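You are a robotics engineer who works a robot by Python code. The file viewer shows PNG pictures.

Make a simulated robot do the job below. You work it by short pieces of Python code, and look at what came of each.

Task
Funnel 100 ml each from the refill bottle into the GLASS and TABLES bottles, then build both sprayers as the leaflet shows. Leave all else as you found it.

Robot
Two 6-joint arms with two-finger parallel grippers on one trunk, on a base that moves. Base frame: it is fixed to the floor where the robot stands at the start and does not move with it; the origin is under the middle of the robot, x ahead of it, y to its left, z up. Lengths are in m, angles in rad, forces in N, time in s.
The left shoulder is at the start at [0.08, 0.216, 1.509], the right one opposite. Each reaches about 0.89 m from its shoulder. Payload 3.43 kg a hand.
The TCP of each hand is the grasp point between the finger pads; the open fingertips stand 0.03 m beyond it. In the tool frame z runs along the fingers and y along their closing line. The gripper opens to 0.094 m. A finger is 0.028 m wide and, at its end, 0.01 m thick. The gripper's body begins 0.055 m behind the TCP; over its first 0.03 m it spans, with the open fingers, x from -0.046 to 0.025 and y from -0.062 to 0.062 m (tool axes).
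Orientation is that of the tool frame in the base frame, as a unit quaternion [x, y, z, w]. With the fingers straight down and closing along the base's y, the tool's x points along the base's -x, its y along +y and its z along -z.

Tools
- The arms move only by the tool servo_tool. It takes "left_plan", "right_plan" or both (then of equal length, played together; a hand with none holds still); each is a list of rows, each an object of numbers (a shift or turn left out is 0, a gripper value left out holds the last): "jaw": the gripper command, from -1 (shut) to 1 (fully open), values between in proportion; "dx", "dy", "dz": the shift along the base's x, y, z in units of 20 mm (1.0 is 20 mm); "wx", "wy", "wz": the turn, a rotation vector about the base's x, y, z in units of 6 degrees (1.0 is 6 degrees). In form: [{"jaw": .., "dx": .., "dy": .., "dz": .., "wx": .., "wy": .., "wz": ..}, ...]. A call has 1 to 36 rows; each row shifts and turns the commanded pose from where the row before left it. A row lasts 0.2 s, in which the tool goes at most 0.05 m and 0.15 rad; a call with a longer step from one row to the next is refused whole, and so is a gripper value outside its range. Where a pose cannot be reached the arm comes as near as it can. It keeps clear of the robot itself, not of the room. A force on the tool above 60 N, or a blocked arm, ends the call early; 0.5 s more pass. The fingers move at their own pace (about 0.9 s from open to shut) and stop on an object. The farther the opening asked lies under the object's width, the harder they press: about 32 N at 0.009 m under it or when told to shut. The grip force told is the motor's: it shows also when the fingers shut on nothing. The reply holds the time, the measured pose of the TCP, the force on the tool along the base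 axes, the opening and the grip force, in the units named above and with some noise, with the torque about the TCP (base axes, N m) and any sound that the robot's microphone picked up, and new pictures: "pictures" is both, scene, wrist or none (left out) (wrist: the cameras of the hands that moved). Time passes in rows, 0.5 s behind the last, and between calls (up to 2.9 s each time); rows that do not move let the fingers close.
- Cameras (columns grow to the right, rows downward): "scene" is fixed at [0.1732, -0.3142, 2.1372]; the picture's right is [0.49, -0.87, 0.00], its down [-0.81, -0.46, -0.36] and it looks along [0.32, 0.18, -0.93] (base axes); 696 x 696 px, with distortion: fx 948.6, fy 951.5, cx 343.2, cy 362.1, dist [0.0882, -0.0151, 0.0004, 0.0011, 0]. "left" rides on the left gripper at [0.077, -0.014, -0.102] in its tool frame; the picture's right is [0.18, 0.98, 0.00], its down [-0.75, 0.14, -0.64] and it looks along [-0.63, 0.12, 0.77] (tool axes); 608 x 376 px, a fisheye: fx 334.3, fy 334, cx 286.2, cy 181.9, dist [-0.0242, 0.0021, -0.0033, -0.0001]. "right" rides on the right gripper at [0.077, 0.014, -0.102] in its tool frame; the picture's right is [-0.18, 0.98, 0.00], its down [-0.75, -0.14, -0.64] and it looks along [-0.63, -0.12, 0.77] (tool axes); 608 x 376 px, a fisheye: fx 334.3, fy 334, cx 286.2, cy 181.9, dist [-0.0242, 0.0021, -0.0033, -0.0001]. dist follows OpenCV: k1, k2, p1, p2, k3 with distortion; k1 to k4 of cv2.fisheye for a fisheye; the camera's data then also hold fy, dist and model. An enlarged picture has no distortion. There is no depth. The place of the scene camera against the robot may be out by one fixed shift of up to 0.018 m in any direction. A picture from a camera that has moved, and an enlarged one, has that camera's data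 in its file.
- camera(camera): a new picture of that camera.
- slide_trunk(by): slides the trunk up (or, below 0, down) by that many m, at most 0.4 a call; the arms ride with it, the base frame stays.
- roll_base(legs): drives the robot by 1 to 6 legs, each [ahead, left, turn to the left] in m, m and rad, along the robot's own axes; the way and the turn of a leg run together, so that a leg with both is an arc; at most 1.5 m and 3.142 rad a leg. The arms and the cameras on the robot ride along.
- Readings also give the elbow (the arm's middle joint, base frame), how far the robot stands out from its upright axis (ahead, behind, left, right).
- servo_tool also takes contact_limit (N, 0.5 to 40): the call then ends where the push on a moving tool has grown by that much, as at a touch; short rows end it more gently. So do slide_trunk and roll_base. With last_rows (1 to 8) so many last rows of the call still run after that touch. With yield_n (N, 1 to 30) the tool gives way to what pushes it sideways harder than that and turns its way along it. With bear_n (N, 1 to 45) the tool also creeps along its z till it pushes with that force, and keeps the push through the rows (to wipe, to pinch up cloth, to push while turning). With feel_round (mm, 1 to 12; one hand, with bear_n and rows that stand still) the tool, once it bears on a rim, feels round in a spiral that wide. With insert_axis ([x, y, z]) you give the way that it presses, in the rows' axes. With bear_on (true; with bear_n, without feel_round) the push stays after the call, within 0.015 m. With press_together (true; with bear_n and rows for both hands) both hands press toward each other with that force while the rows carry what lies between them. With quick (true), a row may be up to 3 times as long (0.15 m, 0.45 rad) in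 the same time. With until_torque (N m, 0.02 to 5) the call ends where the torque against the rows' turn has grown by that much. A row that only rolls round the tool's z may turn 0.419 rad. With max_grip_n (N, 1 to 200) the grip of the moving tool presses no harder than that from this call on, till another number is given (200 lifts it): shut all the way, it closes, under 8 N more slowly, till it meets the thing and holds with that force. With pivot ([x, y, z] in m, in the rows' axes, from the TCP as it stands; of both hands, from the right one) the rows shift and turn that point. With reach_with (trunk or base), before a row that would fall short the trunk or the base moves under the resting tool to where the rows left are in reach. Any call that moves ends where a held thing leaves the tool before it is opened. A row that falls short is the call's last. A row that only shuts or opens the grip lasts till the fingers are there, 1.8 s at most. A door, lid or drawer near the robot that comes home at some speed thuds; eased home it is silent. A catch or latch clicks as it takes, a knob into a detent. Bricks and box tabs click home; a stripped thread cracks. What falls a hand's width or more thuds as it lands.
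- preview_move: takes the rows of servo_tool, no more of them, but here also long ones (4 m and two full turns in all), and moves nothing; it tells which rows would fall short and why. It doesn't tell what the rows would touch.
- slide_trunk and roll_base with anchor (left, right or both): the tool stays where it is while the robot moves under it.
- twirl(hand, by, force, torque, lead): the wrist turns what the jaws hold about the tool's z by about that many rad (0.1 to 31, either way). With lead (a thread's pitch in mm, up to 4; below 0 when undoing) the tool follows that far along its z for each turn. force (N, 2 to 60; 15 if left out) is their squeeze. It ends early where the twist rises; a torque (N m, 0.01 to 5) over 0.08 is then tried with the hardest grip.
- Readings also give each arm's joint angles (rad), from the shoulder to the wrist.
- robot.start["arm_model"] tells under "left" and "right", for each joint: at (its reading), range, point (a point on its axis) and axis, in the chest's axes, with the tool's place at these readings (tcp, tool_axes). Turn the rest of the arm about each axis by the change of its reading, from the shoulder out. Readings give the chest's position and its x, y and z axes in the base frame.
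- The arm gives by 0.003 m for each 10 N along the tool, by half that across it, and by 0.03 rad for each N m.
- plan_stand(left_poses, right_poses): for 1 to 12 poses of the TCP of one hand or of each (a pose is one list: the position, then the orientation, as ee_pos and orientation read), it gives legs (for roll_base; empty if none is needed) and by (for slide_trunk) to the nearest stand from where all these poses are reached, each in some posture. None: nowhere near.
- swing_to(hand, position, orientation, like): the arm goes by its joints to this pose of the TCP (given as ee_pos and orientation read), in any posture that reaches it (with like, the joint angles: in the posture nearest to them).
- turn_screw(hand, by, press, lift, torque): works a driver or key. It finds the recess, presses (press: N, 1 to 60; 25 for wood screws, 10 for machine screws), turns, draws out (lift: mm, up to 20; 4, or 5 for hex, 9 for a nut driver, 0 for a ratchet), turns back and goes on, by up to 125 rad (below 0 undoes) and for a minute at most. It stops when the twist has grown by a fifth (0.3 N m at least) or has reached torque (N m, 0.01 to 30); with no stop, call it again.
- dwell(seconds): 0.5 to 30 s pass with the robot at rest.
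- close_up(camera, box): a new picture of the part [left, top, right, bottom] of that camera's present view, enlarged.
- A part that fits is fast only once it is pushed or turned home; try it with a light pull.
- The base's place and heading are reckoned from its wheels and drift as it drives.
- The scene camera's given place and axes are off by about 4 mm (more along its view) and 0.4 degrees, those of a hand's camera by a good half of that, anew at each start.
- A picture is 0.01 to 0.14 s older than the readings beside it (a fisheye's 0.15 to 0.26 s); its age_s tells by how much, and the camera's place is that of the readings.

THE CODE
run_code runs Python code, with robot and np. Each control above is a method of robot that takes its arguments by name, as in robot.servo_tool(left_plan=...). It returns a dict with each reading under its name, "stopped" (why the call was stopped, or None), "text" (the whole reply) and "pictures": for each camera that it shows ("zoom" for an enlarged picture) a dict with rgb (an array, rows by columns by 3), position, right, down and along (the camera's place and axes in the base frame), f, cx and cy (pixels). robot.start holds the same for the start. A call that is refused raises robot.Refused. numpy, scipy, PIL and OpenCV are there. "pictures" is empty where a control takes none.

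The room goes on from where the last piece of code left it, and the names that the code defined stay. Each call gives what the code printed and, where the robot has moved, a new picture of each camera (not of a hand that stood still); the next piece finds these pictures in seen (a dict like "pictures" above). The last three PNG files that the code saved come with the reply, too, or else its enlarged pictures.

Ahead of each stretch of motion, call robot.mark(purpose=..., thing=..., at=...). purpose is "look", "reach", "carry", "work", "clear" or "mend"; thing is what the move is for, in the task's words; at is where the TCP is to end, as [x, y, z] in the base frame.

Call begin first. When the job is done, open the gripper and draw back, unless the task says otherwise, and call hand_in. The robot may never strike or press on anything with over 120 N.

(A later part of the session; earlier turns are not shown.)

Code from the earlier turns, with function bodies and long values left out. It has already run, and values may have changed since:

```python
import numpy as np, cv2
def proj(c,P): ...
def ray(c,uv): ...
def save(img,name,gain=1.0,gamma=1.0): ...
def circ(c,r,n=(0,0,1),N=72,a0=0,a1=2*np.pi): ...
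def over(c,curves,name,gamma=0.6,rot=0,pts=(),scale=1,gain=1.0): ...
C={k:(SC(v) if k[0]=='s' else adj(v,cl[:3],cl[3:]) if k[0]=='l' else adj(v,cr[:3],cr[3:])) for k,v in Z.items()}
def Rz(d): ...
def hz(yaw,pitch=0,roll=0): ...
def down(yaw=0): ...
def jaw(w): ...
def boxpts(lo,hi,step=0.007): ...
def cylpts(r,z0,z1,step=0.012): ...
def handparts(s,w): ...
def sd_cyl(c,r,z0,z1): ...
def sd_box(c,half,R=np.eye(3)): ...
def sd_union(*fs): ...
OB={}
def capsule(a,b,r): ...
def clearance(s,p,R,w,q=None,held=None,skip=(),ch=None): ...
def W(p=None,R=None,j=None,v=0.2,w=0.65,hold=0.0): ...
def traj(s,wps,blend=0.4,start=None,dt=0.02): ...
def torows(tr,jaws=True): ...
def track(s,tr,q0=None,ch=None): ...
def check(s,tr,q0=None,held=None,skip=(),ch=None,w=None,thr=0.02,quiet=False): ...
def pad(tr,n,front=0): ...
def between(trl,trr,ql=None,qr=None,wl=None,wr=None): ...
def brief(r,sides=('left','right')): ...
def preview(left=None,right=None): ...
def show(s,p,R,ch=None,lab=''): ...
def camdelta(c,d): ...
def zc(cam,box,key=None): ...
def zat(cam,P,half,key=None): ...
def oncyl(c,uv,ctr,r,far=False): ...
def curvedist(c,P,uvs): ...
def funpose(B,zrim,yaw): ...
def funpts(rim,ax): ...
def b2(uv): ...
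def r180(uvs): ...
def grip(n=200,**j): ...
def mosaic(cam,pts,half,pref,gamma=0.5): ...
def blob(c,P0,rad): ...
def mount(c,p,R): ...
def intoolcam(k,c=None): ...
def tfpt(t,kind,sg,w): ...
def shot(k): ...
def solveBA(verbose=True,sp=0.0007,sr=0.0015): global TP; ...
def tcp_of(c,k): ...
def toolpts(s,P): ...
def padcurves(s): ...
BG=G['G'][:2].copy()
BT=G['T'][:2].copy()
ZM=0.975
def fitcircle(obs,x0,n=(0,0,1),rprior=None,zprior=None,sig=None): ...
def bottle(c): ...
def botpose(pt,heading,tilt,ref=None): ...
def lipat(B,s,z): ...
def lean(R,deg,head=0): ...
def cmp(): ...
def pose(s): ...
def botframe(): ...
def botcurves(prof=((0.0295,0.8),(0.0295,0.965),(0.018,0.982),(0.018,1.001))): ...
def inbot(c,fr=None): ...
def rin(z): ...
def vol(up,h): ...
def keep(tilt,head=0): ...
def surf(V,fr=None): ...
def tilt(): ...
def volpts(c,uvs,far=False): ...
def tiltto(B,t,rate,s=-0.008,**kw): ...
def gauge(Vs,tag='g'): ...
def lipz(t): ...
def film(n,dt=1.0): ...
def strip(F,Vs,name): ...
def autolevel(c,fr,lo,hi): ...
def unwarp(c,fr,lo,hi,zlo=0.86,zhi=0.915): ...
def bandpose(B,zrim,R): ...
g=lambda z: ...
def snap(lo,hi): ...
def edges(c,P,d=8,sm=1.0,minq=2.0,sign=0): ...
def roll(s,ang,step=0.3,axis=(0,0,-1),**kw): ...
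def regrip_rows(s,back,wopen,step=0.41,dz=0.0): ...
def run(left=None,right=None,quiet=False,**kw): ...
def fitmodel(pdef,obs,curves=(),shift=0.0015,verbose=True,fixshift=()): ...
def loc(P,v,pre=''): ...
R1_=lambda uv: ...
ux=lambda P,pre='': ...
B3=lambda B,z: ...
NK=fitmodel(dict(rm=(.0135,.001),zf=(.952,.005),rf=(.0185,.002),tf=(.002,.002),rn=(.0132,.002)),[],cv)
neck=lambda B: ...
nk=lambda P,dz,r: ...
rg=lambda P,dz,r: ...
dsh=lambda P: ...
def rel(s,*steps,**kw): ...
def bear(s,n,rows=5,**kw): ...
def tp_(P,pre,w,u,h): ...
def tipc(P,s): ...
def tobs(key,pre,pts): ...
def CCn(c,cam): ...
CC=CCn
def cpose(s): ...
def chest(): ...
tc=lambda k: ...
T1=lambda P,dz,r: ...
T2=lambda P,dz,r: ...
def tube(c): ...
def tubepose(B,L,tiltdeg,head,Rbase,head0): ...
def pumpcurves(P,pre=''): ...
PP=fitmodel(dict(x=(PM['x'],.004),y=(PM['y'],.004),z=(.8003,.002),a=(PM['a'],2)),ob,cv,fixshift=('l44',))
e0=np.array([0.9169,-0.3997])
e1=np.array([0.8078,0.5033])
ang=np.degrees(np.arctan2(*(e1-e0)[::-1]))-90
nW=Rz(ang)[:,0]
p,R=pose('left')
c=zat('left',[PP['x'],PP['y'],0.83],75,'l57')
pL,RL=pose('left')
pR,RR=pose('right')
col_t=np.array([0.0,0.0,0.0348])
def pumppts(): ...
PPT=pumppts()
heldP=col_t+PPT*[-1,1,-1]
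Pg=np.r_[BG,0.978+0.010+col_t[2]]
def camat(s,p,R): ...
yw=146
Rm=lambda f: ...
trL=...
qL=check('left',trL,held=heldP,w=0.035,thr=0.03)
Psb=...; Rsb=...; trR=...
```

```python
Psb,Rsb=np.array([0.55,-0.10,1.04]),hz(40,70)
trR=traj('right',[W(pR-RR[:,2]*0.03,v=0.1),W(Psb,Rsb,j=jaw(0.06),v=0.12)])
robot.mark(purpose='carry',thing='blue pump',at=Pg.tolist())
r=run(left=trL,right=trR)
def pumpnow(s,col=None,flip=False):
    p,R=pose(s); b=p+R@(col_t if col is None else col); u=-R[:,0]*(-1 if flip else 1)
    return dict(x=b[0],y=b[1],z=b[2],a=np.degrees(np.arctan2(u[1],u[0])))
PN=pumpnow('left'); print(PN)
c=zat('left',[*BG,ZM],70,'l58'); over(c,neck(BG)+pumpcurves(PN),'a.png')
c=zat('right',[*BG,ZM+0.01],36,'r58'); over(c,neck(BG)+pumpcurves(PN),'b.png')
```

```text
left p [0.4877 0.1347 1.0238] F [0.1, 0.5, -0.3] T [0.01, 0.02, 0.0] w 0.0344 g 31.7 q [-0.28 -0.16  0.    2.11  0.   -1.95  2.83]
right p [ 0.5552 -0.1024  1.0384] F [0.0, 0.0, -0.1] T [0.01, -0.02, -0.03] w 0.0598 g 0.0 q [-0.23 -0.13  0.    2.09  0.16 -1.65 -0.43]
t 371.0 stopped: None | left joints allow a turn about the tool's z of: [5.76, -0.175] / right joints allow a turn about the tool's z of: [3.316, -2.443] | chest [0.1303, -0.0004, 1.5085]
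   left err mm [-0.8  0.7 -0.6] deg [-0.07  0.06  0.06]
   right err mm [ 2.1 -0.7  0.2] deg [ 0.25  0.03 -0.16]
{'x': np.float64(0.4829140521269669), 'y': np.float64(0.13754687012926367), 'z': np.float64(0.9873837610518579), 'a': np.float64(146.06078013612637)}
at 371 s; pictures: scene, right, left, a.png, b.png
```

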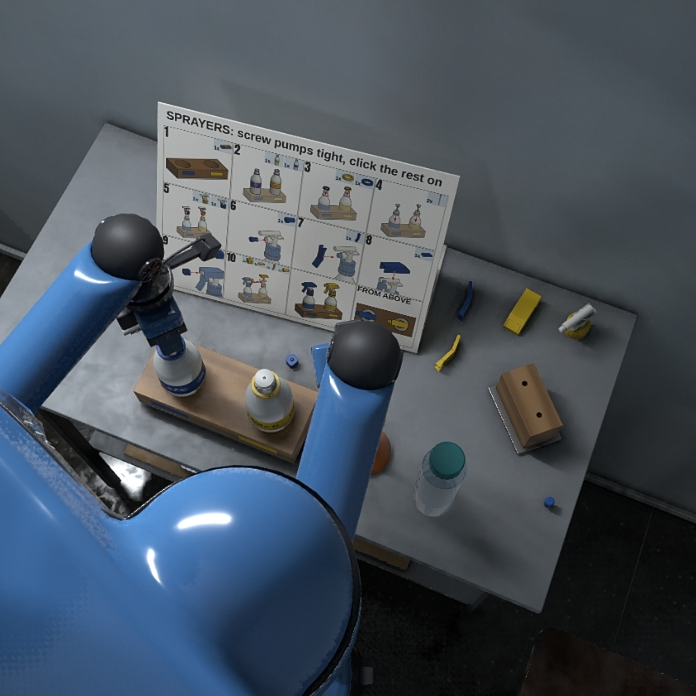

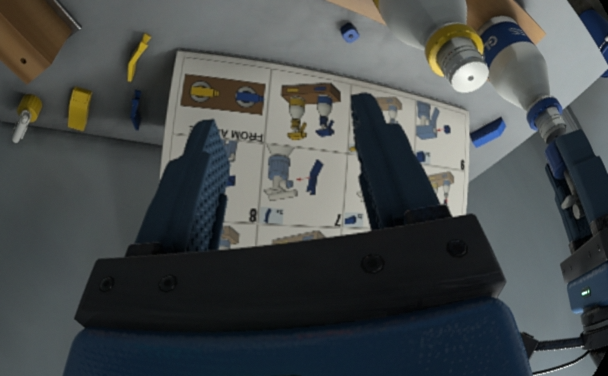

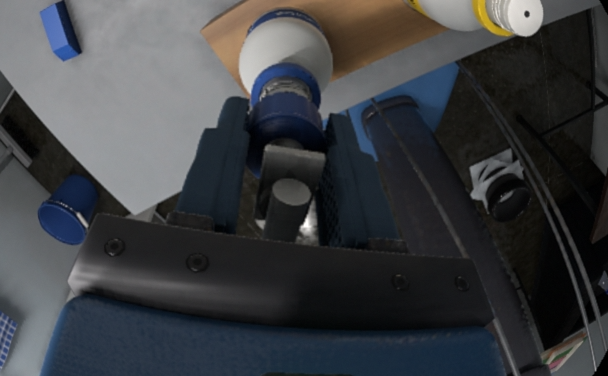

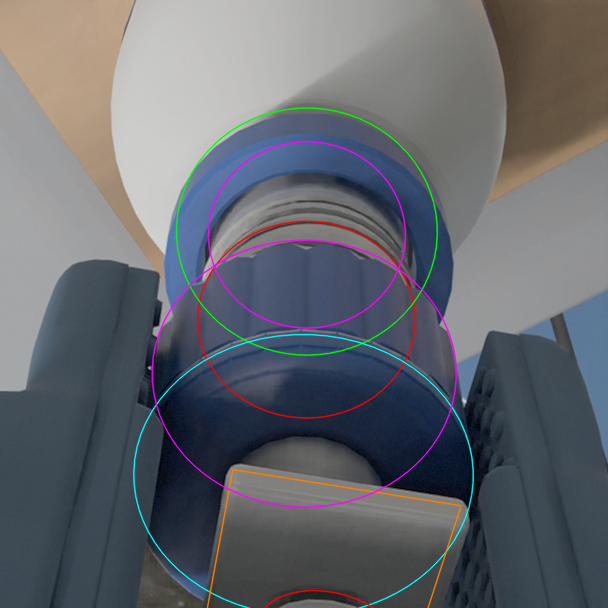

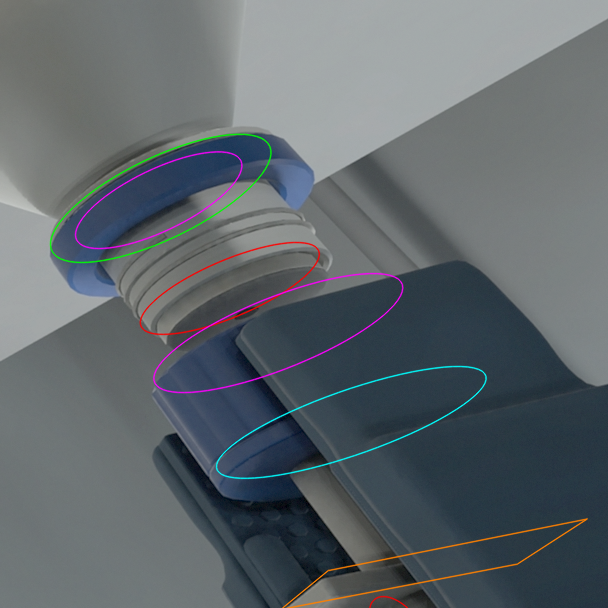

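```python
c=zat('left',[*BG,ZM+0.0],42,'l59'); 
b0=np.array([PN['x'],PN['y'],PN['z']])
over(c,[circ([*BG,ZM],NK['rm']),circ(b0,0.0178)],'a.png',gamma=0.45)
save(c['rgb'],'b.png',gamma=0.45); print(NK)
s_=zat('scene',[*BG,ZM],25,'s59'); over(s_,neck(BG)+[circ(b0,0.0178)],'c.png')
```

```text
{'rm': np.float64(0.01346230349493523), 'zf': np.float64(0.9503419618643495), 'rf': np.float64(0.017996058374180265), 'tf': np.float64(0.0025472996812962406), 'rn': np.float64(0.013594916416454146)}
at 371 s; pictures: a.png, b.png, c.png
```

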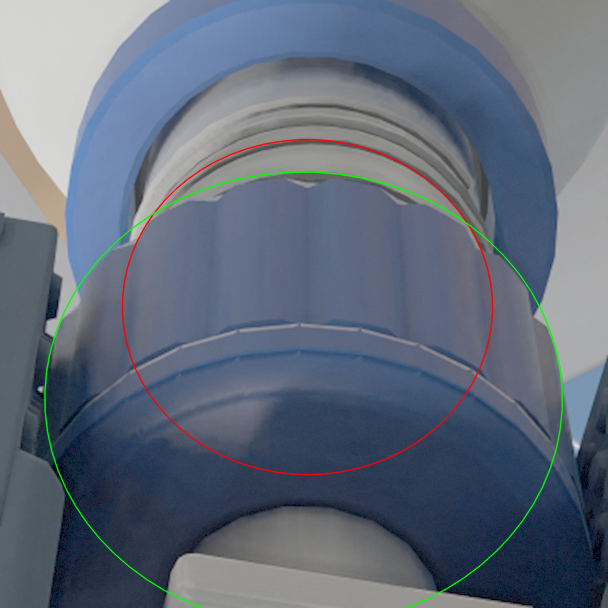

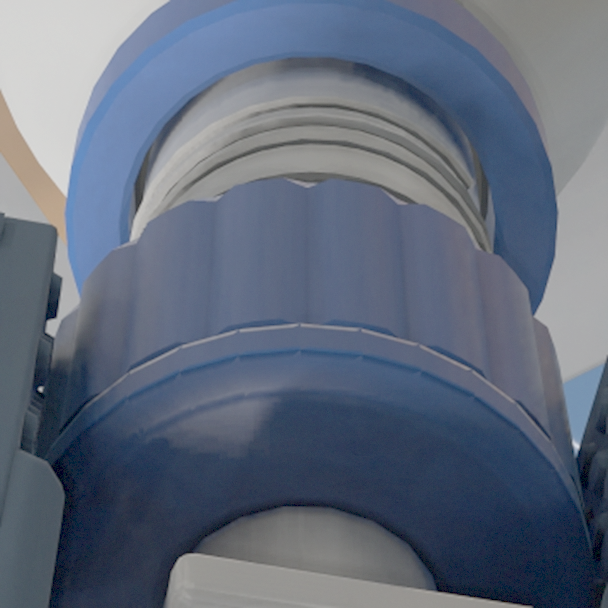

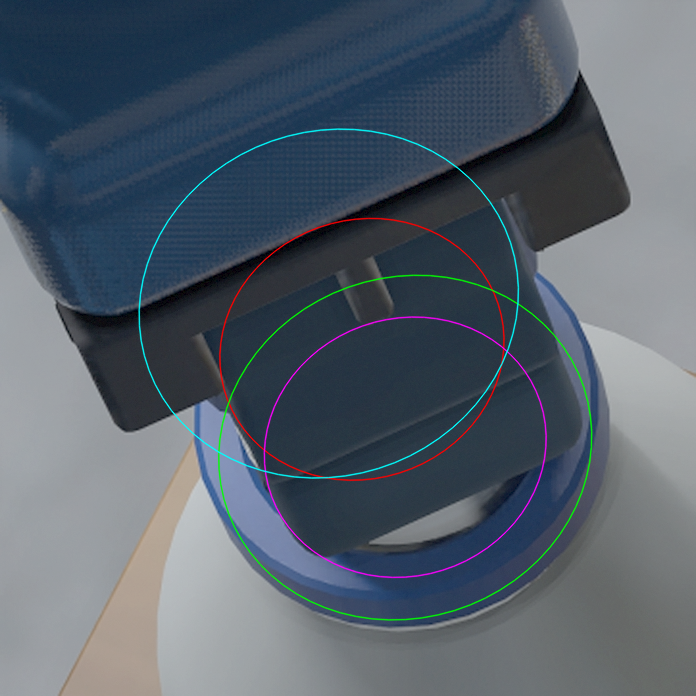

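```python
pL,RL=pose('left'); robot.mark(purpose='carry',thing='blue pump',at=(pL+[-0.001,-0.0002,-0.022]).tolist())
r=rel('left',([-0.001,-0.0002,-0.005],0.025),([0,0,-0.020],0.02),contact_limit=3)
PN=pumpnow('left'); print(PN); b0=np.array([PN['x'],PN['y'],PN['z']])
c=zat('left',[*BG,ZM],50,'l60'); over(c,[circ([*BG,ZM],NK['rm']),circ(b0,0.0178)],'a.png',gamma=0.45)
c=zat('right',[*BG,ZM],30,'r60'); over(c,neck(BG)+[circ(b0,0.0178)],'b.png')
```

```text
left p [0.4852 0.1357 0.9975] F [0.0, 0.4, -1.2] T [-0.02, 0.01, -0.04] w 0.0344 g 31.7 q [-0.28 -0.18  0.    2.05  0.   -1.87  2.83]
t 372.8 stopped: None | left joints allow a turn about the tool's z of: [5.76, -0.175] | chest [0.1302, -0.0003, 1.5085]
   left err mm [-0.2  0.4 -0.2] deg [ 0.03  0.11 -0.09]
{'x': np.float64(0.48169226757472117), 'y': np.float64(0.1377384045737871), 'z': np.float64(0.9621443643340558), 'a': np.float64(145.97535607510937)}
at 373 s; pictures: scene, left, a.png, b.png
```

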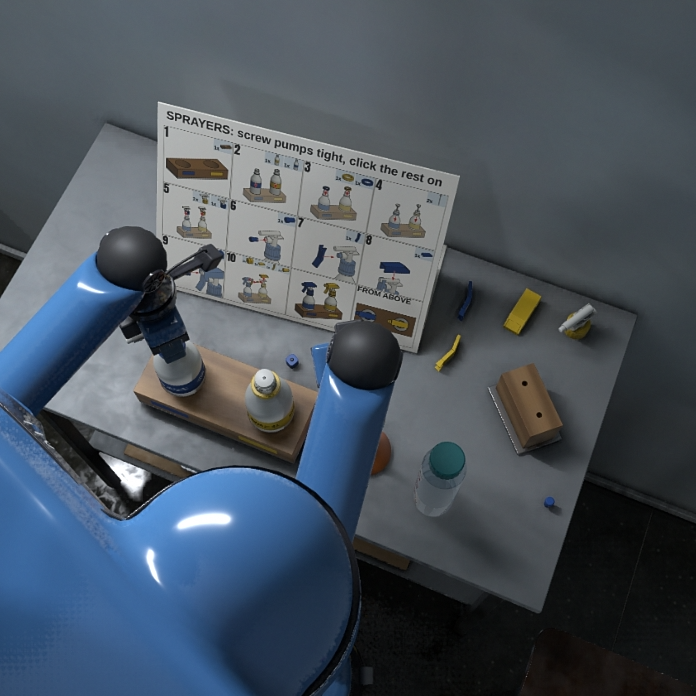

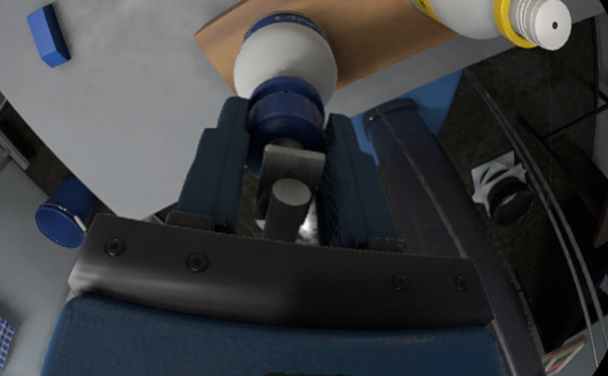

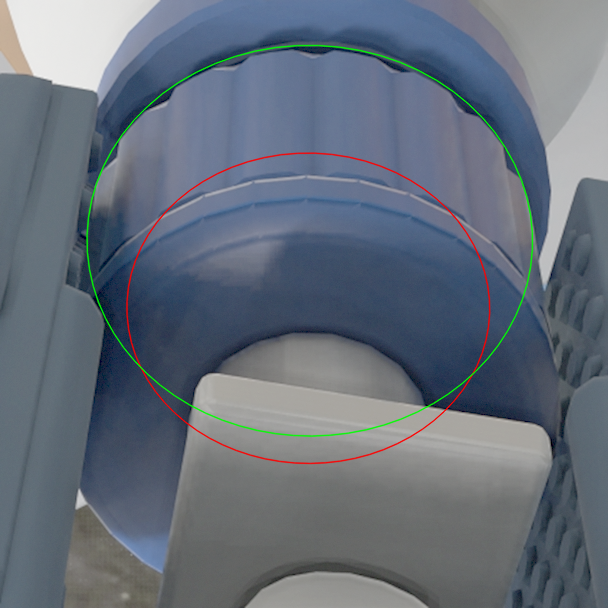

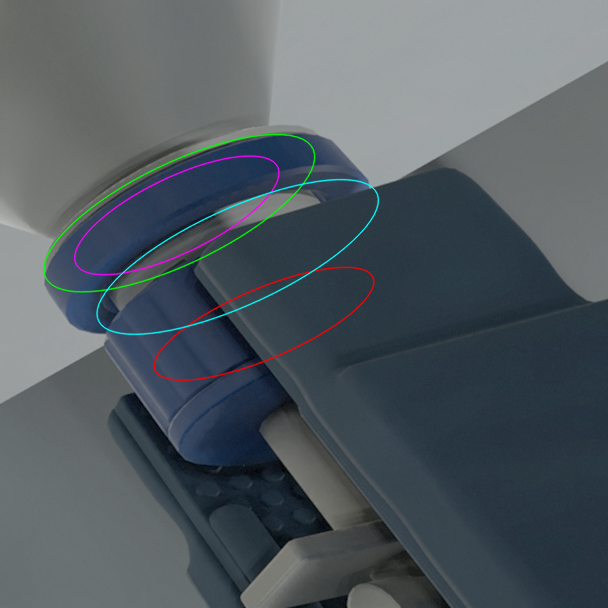

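```python
s0=zat('scene',[*BG,0.89],45,'s61')
robot.mark(purpose='work',thing='blue pump',at=pose('left')[0].tolist())
r=bear('left',4,rows=4)
r=roll('left',2.8,step=0.3,bear_n=4,until_torque=0.35)
print(r['text'][-600:])
s1=zat('scene',[*BG,0.89],45,'s62')
save(np.hstack([s0['rgb'],s1['rgb']]),'a.png',gamma=0.7)
c=zat('right',[*BG,ZM],30,'r62'); over(c,neck(BG),'b.png')
```

```text
left p [0.4853 0.1356 0.9974] F [0.2, 0.0, 2.6] T [0.03, 0.02, 0.01] w 0.0344 g 32.3 q [-0.28 -0.18  0.    2.05  0.   -1.87  2.83]
t 373.9 stopped: None | left joints allow a turn about the tool's z of: [5.76, -0.175] | chest [0.1297, -0.0002, 1.5085]
   cam [0.4818 0.1377 0.9969] [-0.06, 0.8, 3.76]
left p [0.4856 0.1351 0.9976] F [-0.6, 0.0, 6.1] T [0.03, 0.07, 0.07] w 0.0344 g 32.0 q [-0.28 -0.18  0.    2.05 -0.   -1.87  0.03]
right p [ 0.554  -0.1011  1.0396] F [-0.3, -0.4, 1.2] T [0.04, 0.0, -0.02] w 0.0598 g 0.0 q [-0.23 -0.13  0.    2.09  0.16 -1.65 -0.43]
t 376.4 stopped: None | left joints allow a turn about the tool's z of: [2.967, -2.967] | chest [0.1294, -0.0007, 1.5079]
   turned 2.799 cam z [0.4827 0.1364 0.9953] [ 0.5499 -0.1006  1.0393]
 1.0396]
right_orientation: [-0.336, 0.925, 0.061, 0.164]
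right_force: [-0.3, -0.4, 1.2]
right_wrist_torque: [0.04, 0.0, -0.02]
right_width: 0.0598
right_gripper_force: 0.0
right_joint angles: [-0.23, -0.126, 0.0, 2.089, 0.159, -1.646, -0.428]
right_elbow: [0.2006, -0.2164, 1.1416]
left joints allow a turn about the tool's z of: [2.967, -2.967]
trunk travel left (down, up): [-0.84, 0.0]
robot x, y, heading: [0.1283, 0.0, -0.005]
stands out: [0.467, 0.367, 0.304, 0.305]
chest position: [0.1294, -0.0007, 1.5079]
chest axes: [[1.0, 0.0003, 0.0003], [-0.0003, 1.0, 0.0001], [-0.0003, -0.0001, 1.0]]
at 376 s; pictures: scene, left, a.png, b.png
```

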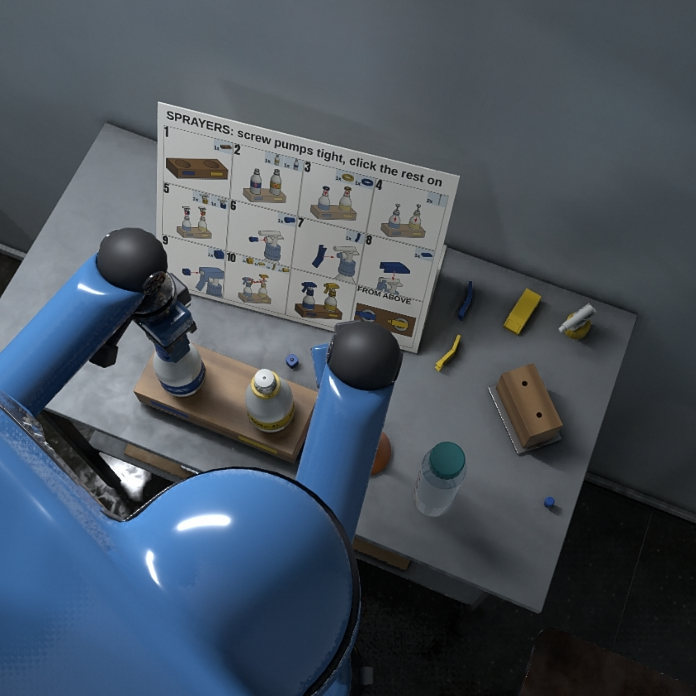

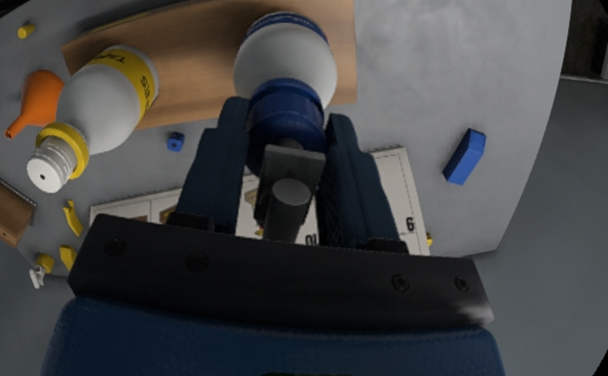

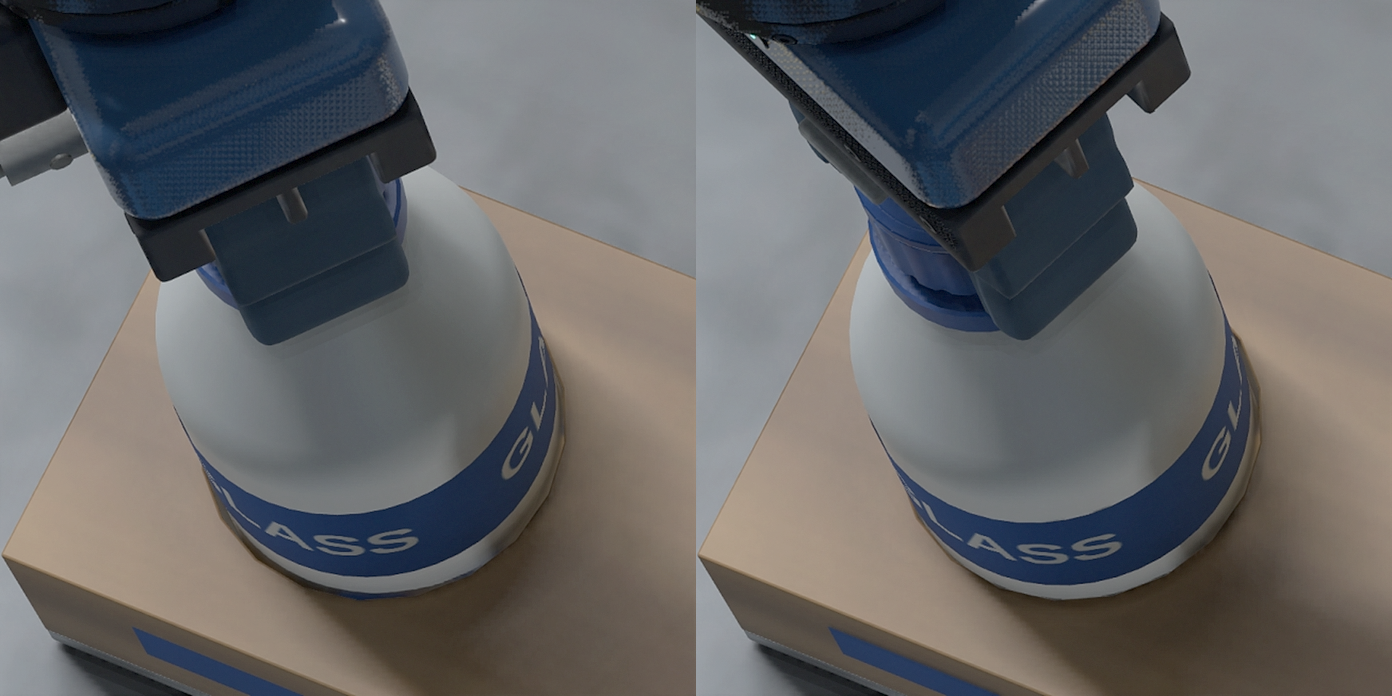

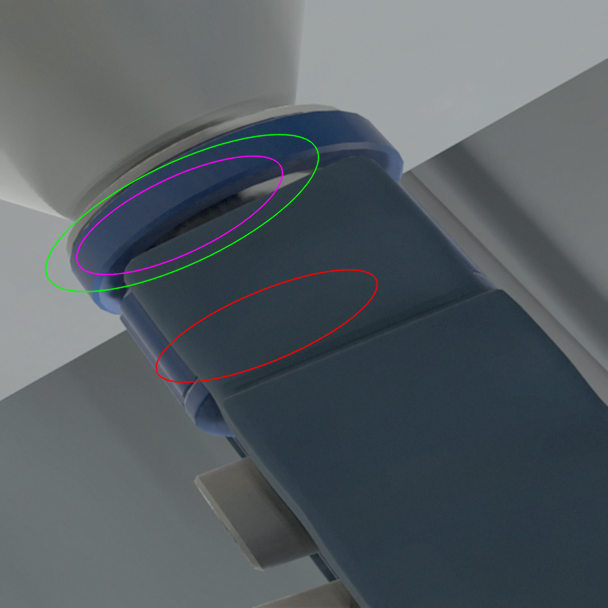

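```python
g0=cv2.cvtColor(s0['rgb'],cv2.COLOR_RGB2GRAY); g1=cv2.cvtColor(s1['rgb'],cv2.COLOR_RGB2GRAY)
save(np.dstack([g0,g1,g1]),'a.png',gamma=0.6)
PN=pumpnow('left'); b0=np.array([PN['x'],PN['y'],PN['z']])
c=zat('left',[*BG,0.95],60,'l63'); over(c,[circ([*BG,0.957],0.0193),circ(b0,0.0178)],'b.png',gamma=0.45)
c=zat('left',[*BG,0.87],70,'l64'); over(c,[circ([*BG,0.851],0.034)],'c.png',gamma=0.45)
```

```text
at 376 s; pictures: a.png, b.png, c.png
```

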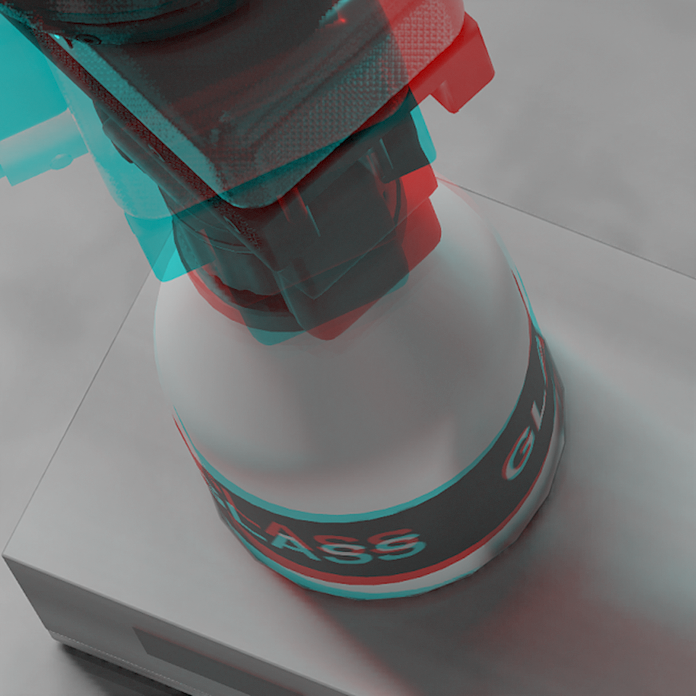

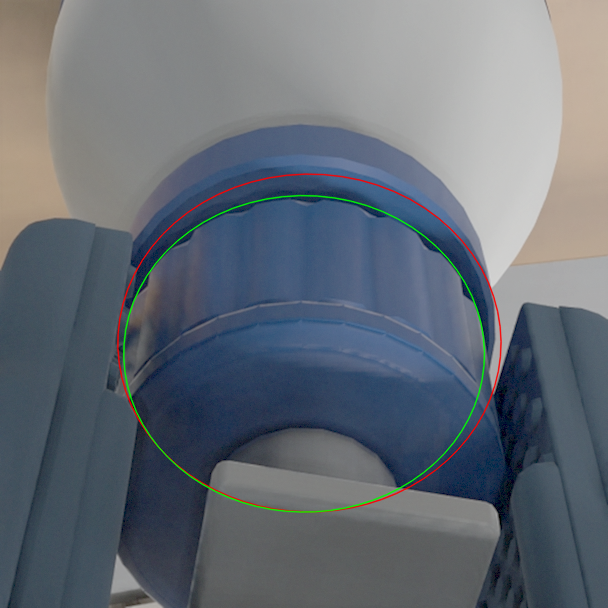

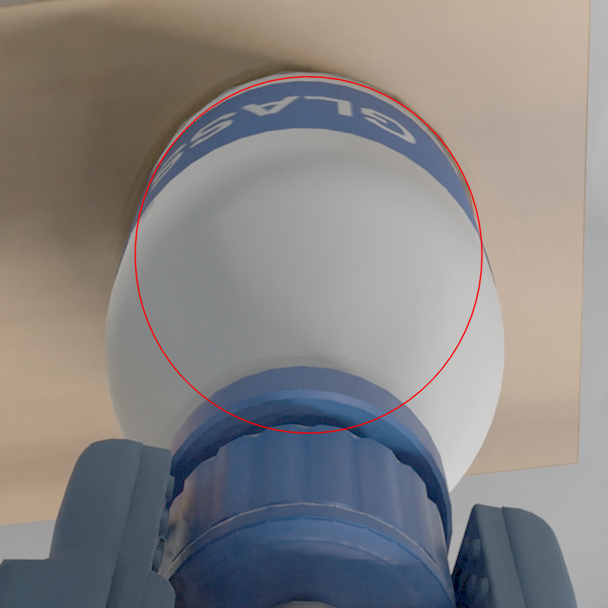

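```python
sn=zat('scene',[BG[0]-0.02,BG[1]-0.025,0.86],24,'s65')
crop=cv2.resize(s0['rgb'][400:640,260:580],None,fx=2,fy=2,interpolation=cv2.INTER_CUBIC); crop1=cv2.resize(s1['rgb'][400:640,260:580],None,fx=2,fy=2,interpolation=cv2.INTER_CUBIC)
save(np.hstack([crop,crop1]),'a.png',gamma=0.6)
st_=zat('scene',[*BT,0.89],45,'s66'); save(st_['rgb'],'b.png',gamma=0.6)
cr_=zat('right',[*BG,0.88],55,'r66'); over(cr_,[circ([*BG,0.851],0.034)],'c.png',gamma=0.5)
print([k for k in C if k.startswith('s')])
```

```text
['s1', 's_bpump', 's_ypump', 's_trig', 's9', 'sA', 'sB', 'sC', 'sD', 'sE', 's2_f', 's1_7', 's1_10', 's1_a', 's3_f', 's5_cap', 's7_b', 's7_m', 's_g', 's_g2', 's11_b', 's11_h', 's13', 's16', 's18', 's22', 's27', 's32', 's32r', 's35', 's37', 's38', 's40', 's49', 's53', 's54', 's55', 's56', 's59', 's61', 's62', 's65', 's66']
at 376 s; pictures: a.png, b.png, c.png
```

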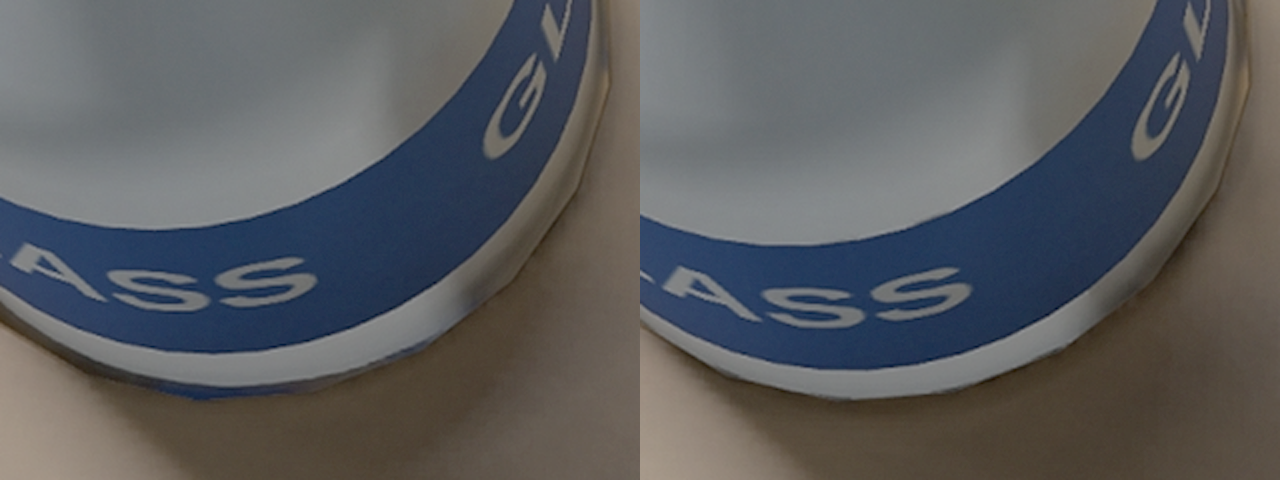

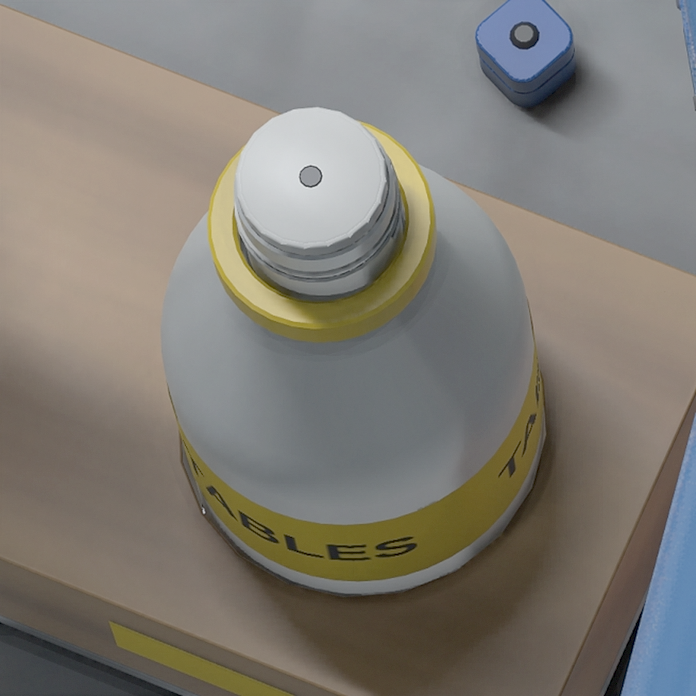

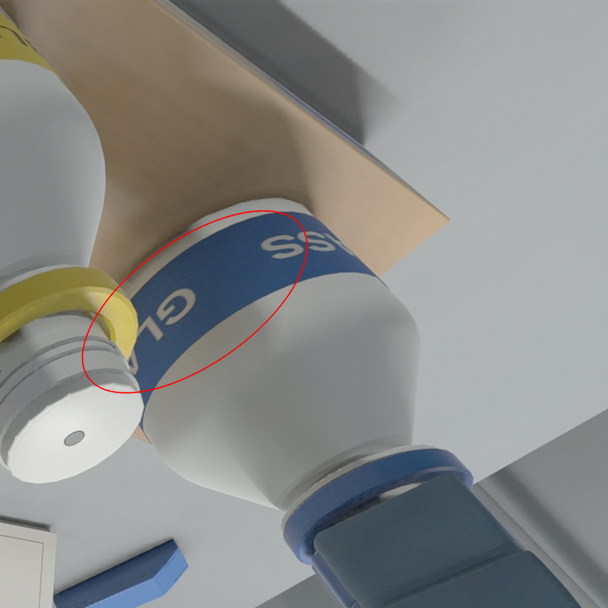

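```python
robot.mark(purpose='work',thing='blue pump',at=pose('left')[0].tolist())
r=roll('left',2.85,step=0.3,bear_n=4,until_torque=0.35)
s2=zat('scene',[*BG,0.89],45,'s67')
save(np.hstack([s1['rgb'],s2['rgb']]),'a.png',gamma=0.7)
PN=pumpnow('left'); b0=np.array([PN['x'],PN['y'],PN['z']]); print(PN)
c=zat('left',[*BG,0.95],60,'l67'); over(c,[circ([*BG,0.957],0.0193),circ(b0,0.0178)],'b.png',gamma=0.45)
c=zat('right',[*BG,ZM],30,'r67'); over(c,neck(BG),'c.png')
```

```text
left p [0.4858 0.1351 0.9981] F [0.4, -0.1, 3.7] T [0.05, -0.01, 0.07] w 0.0344 g 32.3 q [-0.28 -0.18  0.    2.05  0.   -1.87 -2.82]
right p [ 0.5542 -0.1011  1.0396] F [-0.8, 0.4, -0.4] T [0.02, -0.03, 0.0] w 0.0598 g 0.0 q [-0.23 -0.13  0.    2.09  0.16 -1.65 -0.43]
t 378.9 stopped: None | left joints allow a turn about the tool's z of: [0.175, -5.76] | chest [0.1297, -0.0007, 1.5078]
   turned 2.852 cam z [0.4822 0.1368 0.9958] [ 0.5501 -0.1006  1.0393]
{'x': np.float64(0.48219252158264125), 'y': np.float64(0.1366993531559365), 'z': np.float64(0.9609597599509705), 'a': np.float64(-177.73687031938877)}
at 379 s; pictures: scene, left, a.png, b.png, c.png
```

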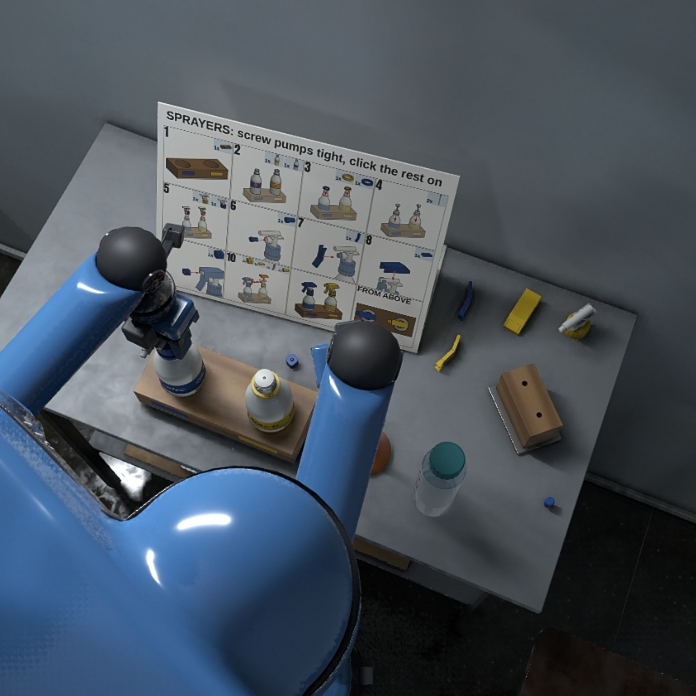

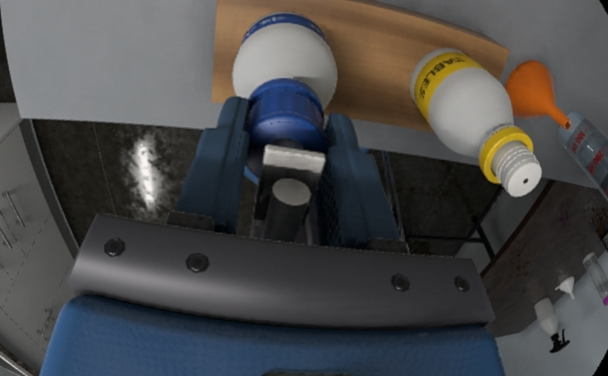

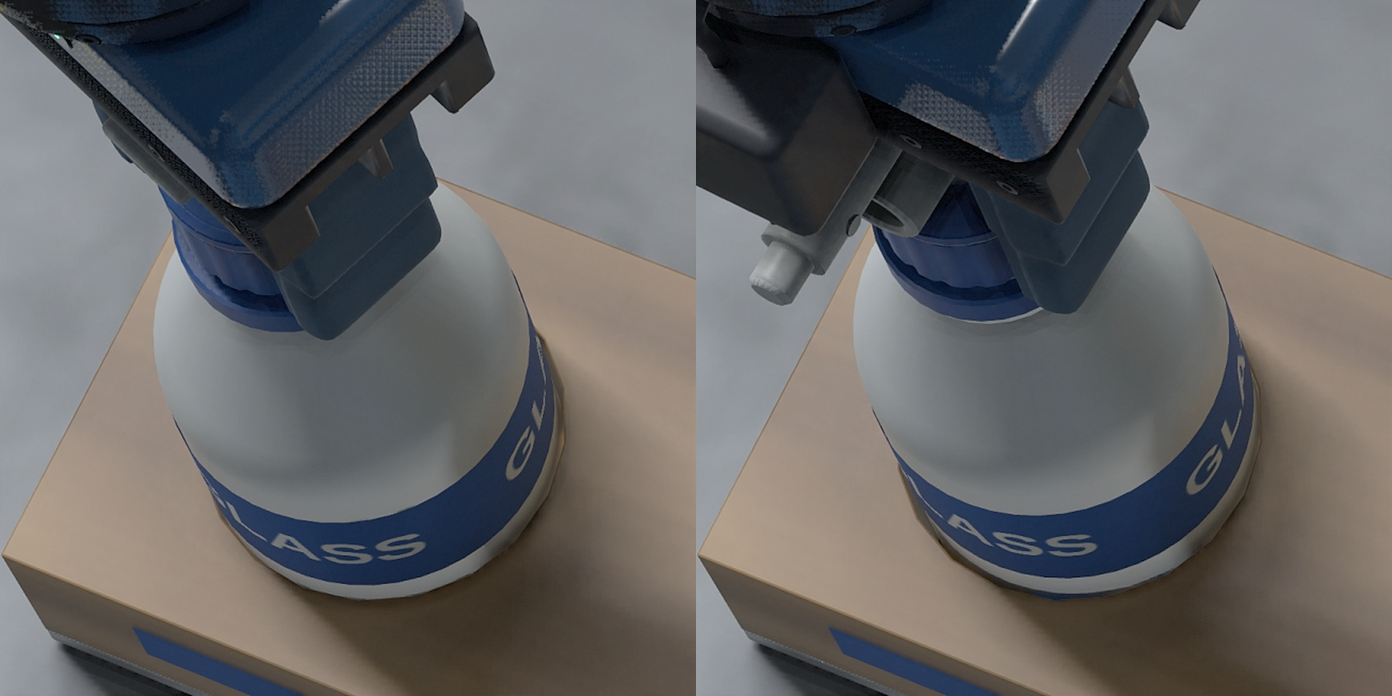

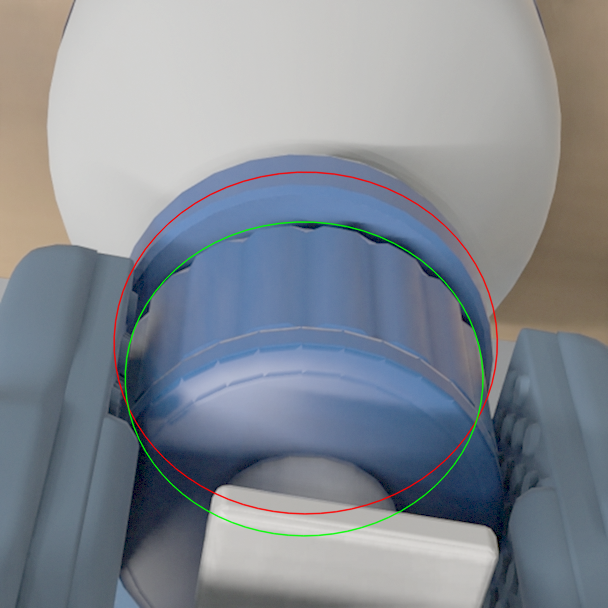

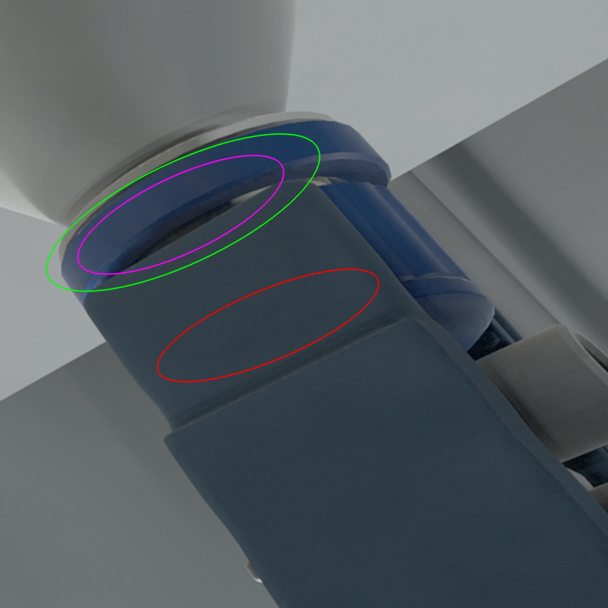

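```python
def unwrap(c,B,r=0.033,z0=0.85,z1=0.905,n=1440,m=130):
    th=np.radians(np.linspace(0,360,n,endpoint=False)); zs=np.linspace(z1,z0,m)
    P=np.stack([B[0]+r*np.cos(th)[None]+0*zs[:,None],B[1]+r*np.sin(th)[None]+0*zs[:,None],zs[:,None]+0*th[None]],-1).reshape(-1,3)
    uv=proj(c,P).reshape(m,n,2).astype(np.float32)
    im=cv2.remap(c['rgb'],uv[...,0],uv[...,1],cv2.INTER_LINEAR)
    nrm=np.c_[np.cos(th),np.sin(th)]; v=np.array(c['position'][:2])-(np.array(B)+r*nrm)
    im[:,(v*nrm).sum(1)<0]=0
    for a in range(0,360,30): im[:8,a*4]=255
    return im
cl_=zat('left',[*BG,0.88],60,'l68'); cr_=zat('right',[*BG,0.88],55,'r68')
save(np.vstack([unwrap(C[k],BG) for k in('s61','s62','s67','l64','l68','r66','r68')]),'a.png',gamma=0.55)
```

```text
at 379 s; pictures: a.png
```

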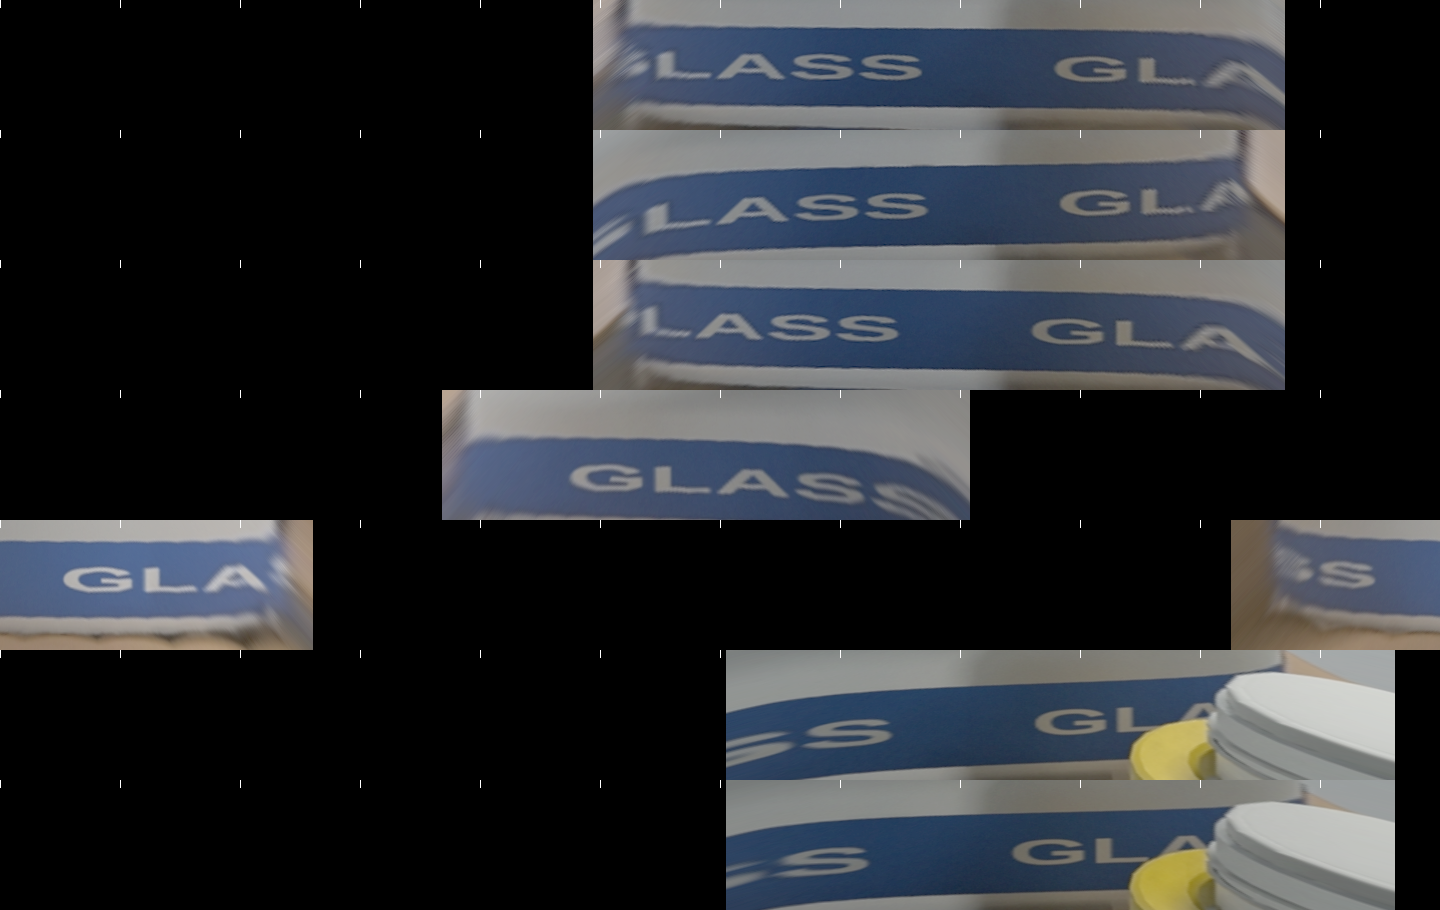

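```python
def silh(c,rows,xl,xr):
    g=cv2.GaussianBlur(c['rgb'].astype(np.float32),(0,0),1.0); out=[]
    for y in rows:
        pr=g[y-2:y+3].mean(0); gr=np.linalg.norm(np.gradient(pr,axis=0),axis=1); e=[]
        for a,b in(xl,xr):
            i=a+gr[a:b].argmax(); w=gr[i-2:i+3]; e.append(np.arange(i-2,i+3)@w/w.sum())
        v=[ray(c,(x,y))[1] for x in e]; out.append((y,round(e[0],1),round(e[1],1),round(0.033/np.sin(np.arccos(v[0]@v[1])/2)*1000,1)))
    return out
print(silh(C['l58'],range(70,160,10),(100,130),(490,520)))
print(silh(C['l63'],range(60,150,10),(35,65),(545,575)))
print(silh(C['l67'],range(80,170,10),(35,65),(545,575)))
save(np.hstack([C['r60']['rgb'][80:400,20:450],C['r62']['rgb'][80:400,20:450],C['r67']['rgb'][80:400,20:450]]),'a.png',gamma=0.45)
```

```text
[(70, np.float64(114.3), np.float64(502.3), np.float64(246.8)), (80, np.float64(112.8), np.float64(503.8), np.float64(244.3)), (90, np.float64(111.8), np.float64(504.9), np.float64(242.4)), (100, np.float64(110.8), np.float64(505.9), np.float64(240.6)), (110, np.float64(110.7), np.float64(506.0), np.float64(239.9)), (120, np.float64(111.0), np.float64(505.9), np.float64(239.5)), (130, np.float64(111.3), np.float64(505.4), np.float64(239.4)), (140, np.float64(112.7), np.float64(504.2), np.float64(240.4)), (150, np.float64(114.1), np.float64(502.7), np.float64(241.6))]
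[(60, np.float64(48.2), np.float64(558.8), np.float64(219.9)), (70, np.float64(46.4), np.float64(560.1), np.float64(218.2)), (80, np.float64(46.1), np.float64(561.7), np.float64(217.0)), (90, np.float64(45.4), np.float64(561.9), np.float64(216.2)), (100, np.float64(48.1), np.float64(561.9), np.float64(216.9)), (110, np.float64(48.0), np.float64(561.8), np.float64(216.5)), (120, np.float64(48.8), np.float64(561.4), np.float64(216.6)), (130, np.float64(48.0), np.float64(560.3), np.float64(216.3)), (140, np.float64(48.9), np.float64(559.1), np.float64(216.8))]
[(80, np.float64(51.7), np.float64(556.2), np.float64(221.1)), (90, np.float64(49.4), np.float64(557.4), np.float64(219.2)), (100, np.float64(48.3), np.float64(558.8), np.float64(217.7)), (110, np.float64(47.8), np.float64(560.0), np.float64(216.6)), (120, np.float64(47.0), np.float64(560.4), np.float64(215.7)), (130, np.float64(46.9), np.float64(560.2), np.float64(215.3)), (140, np.float64(47.4), np.float64(560.0), np.float64(215.1)), (150, np.float64(48.1), np.float64(559.9), np.float64(215.1)), (160, np.float64(48.8), np.float64(558.9), np.float64(215.4))]
at 379 s; pictures: a.png
```

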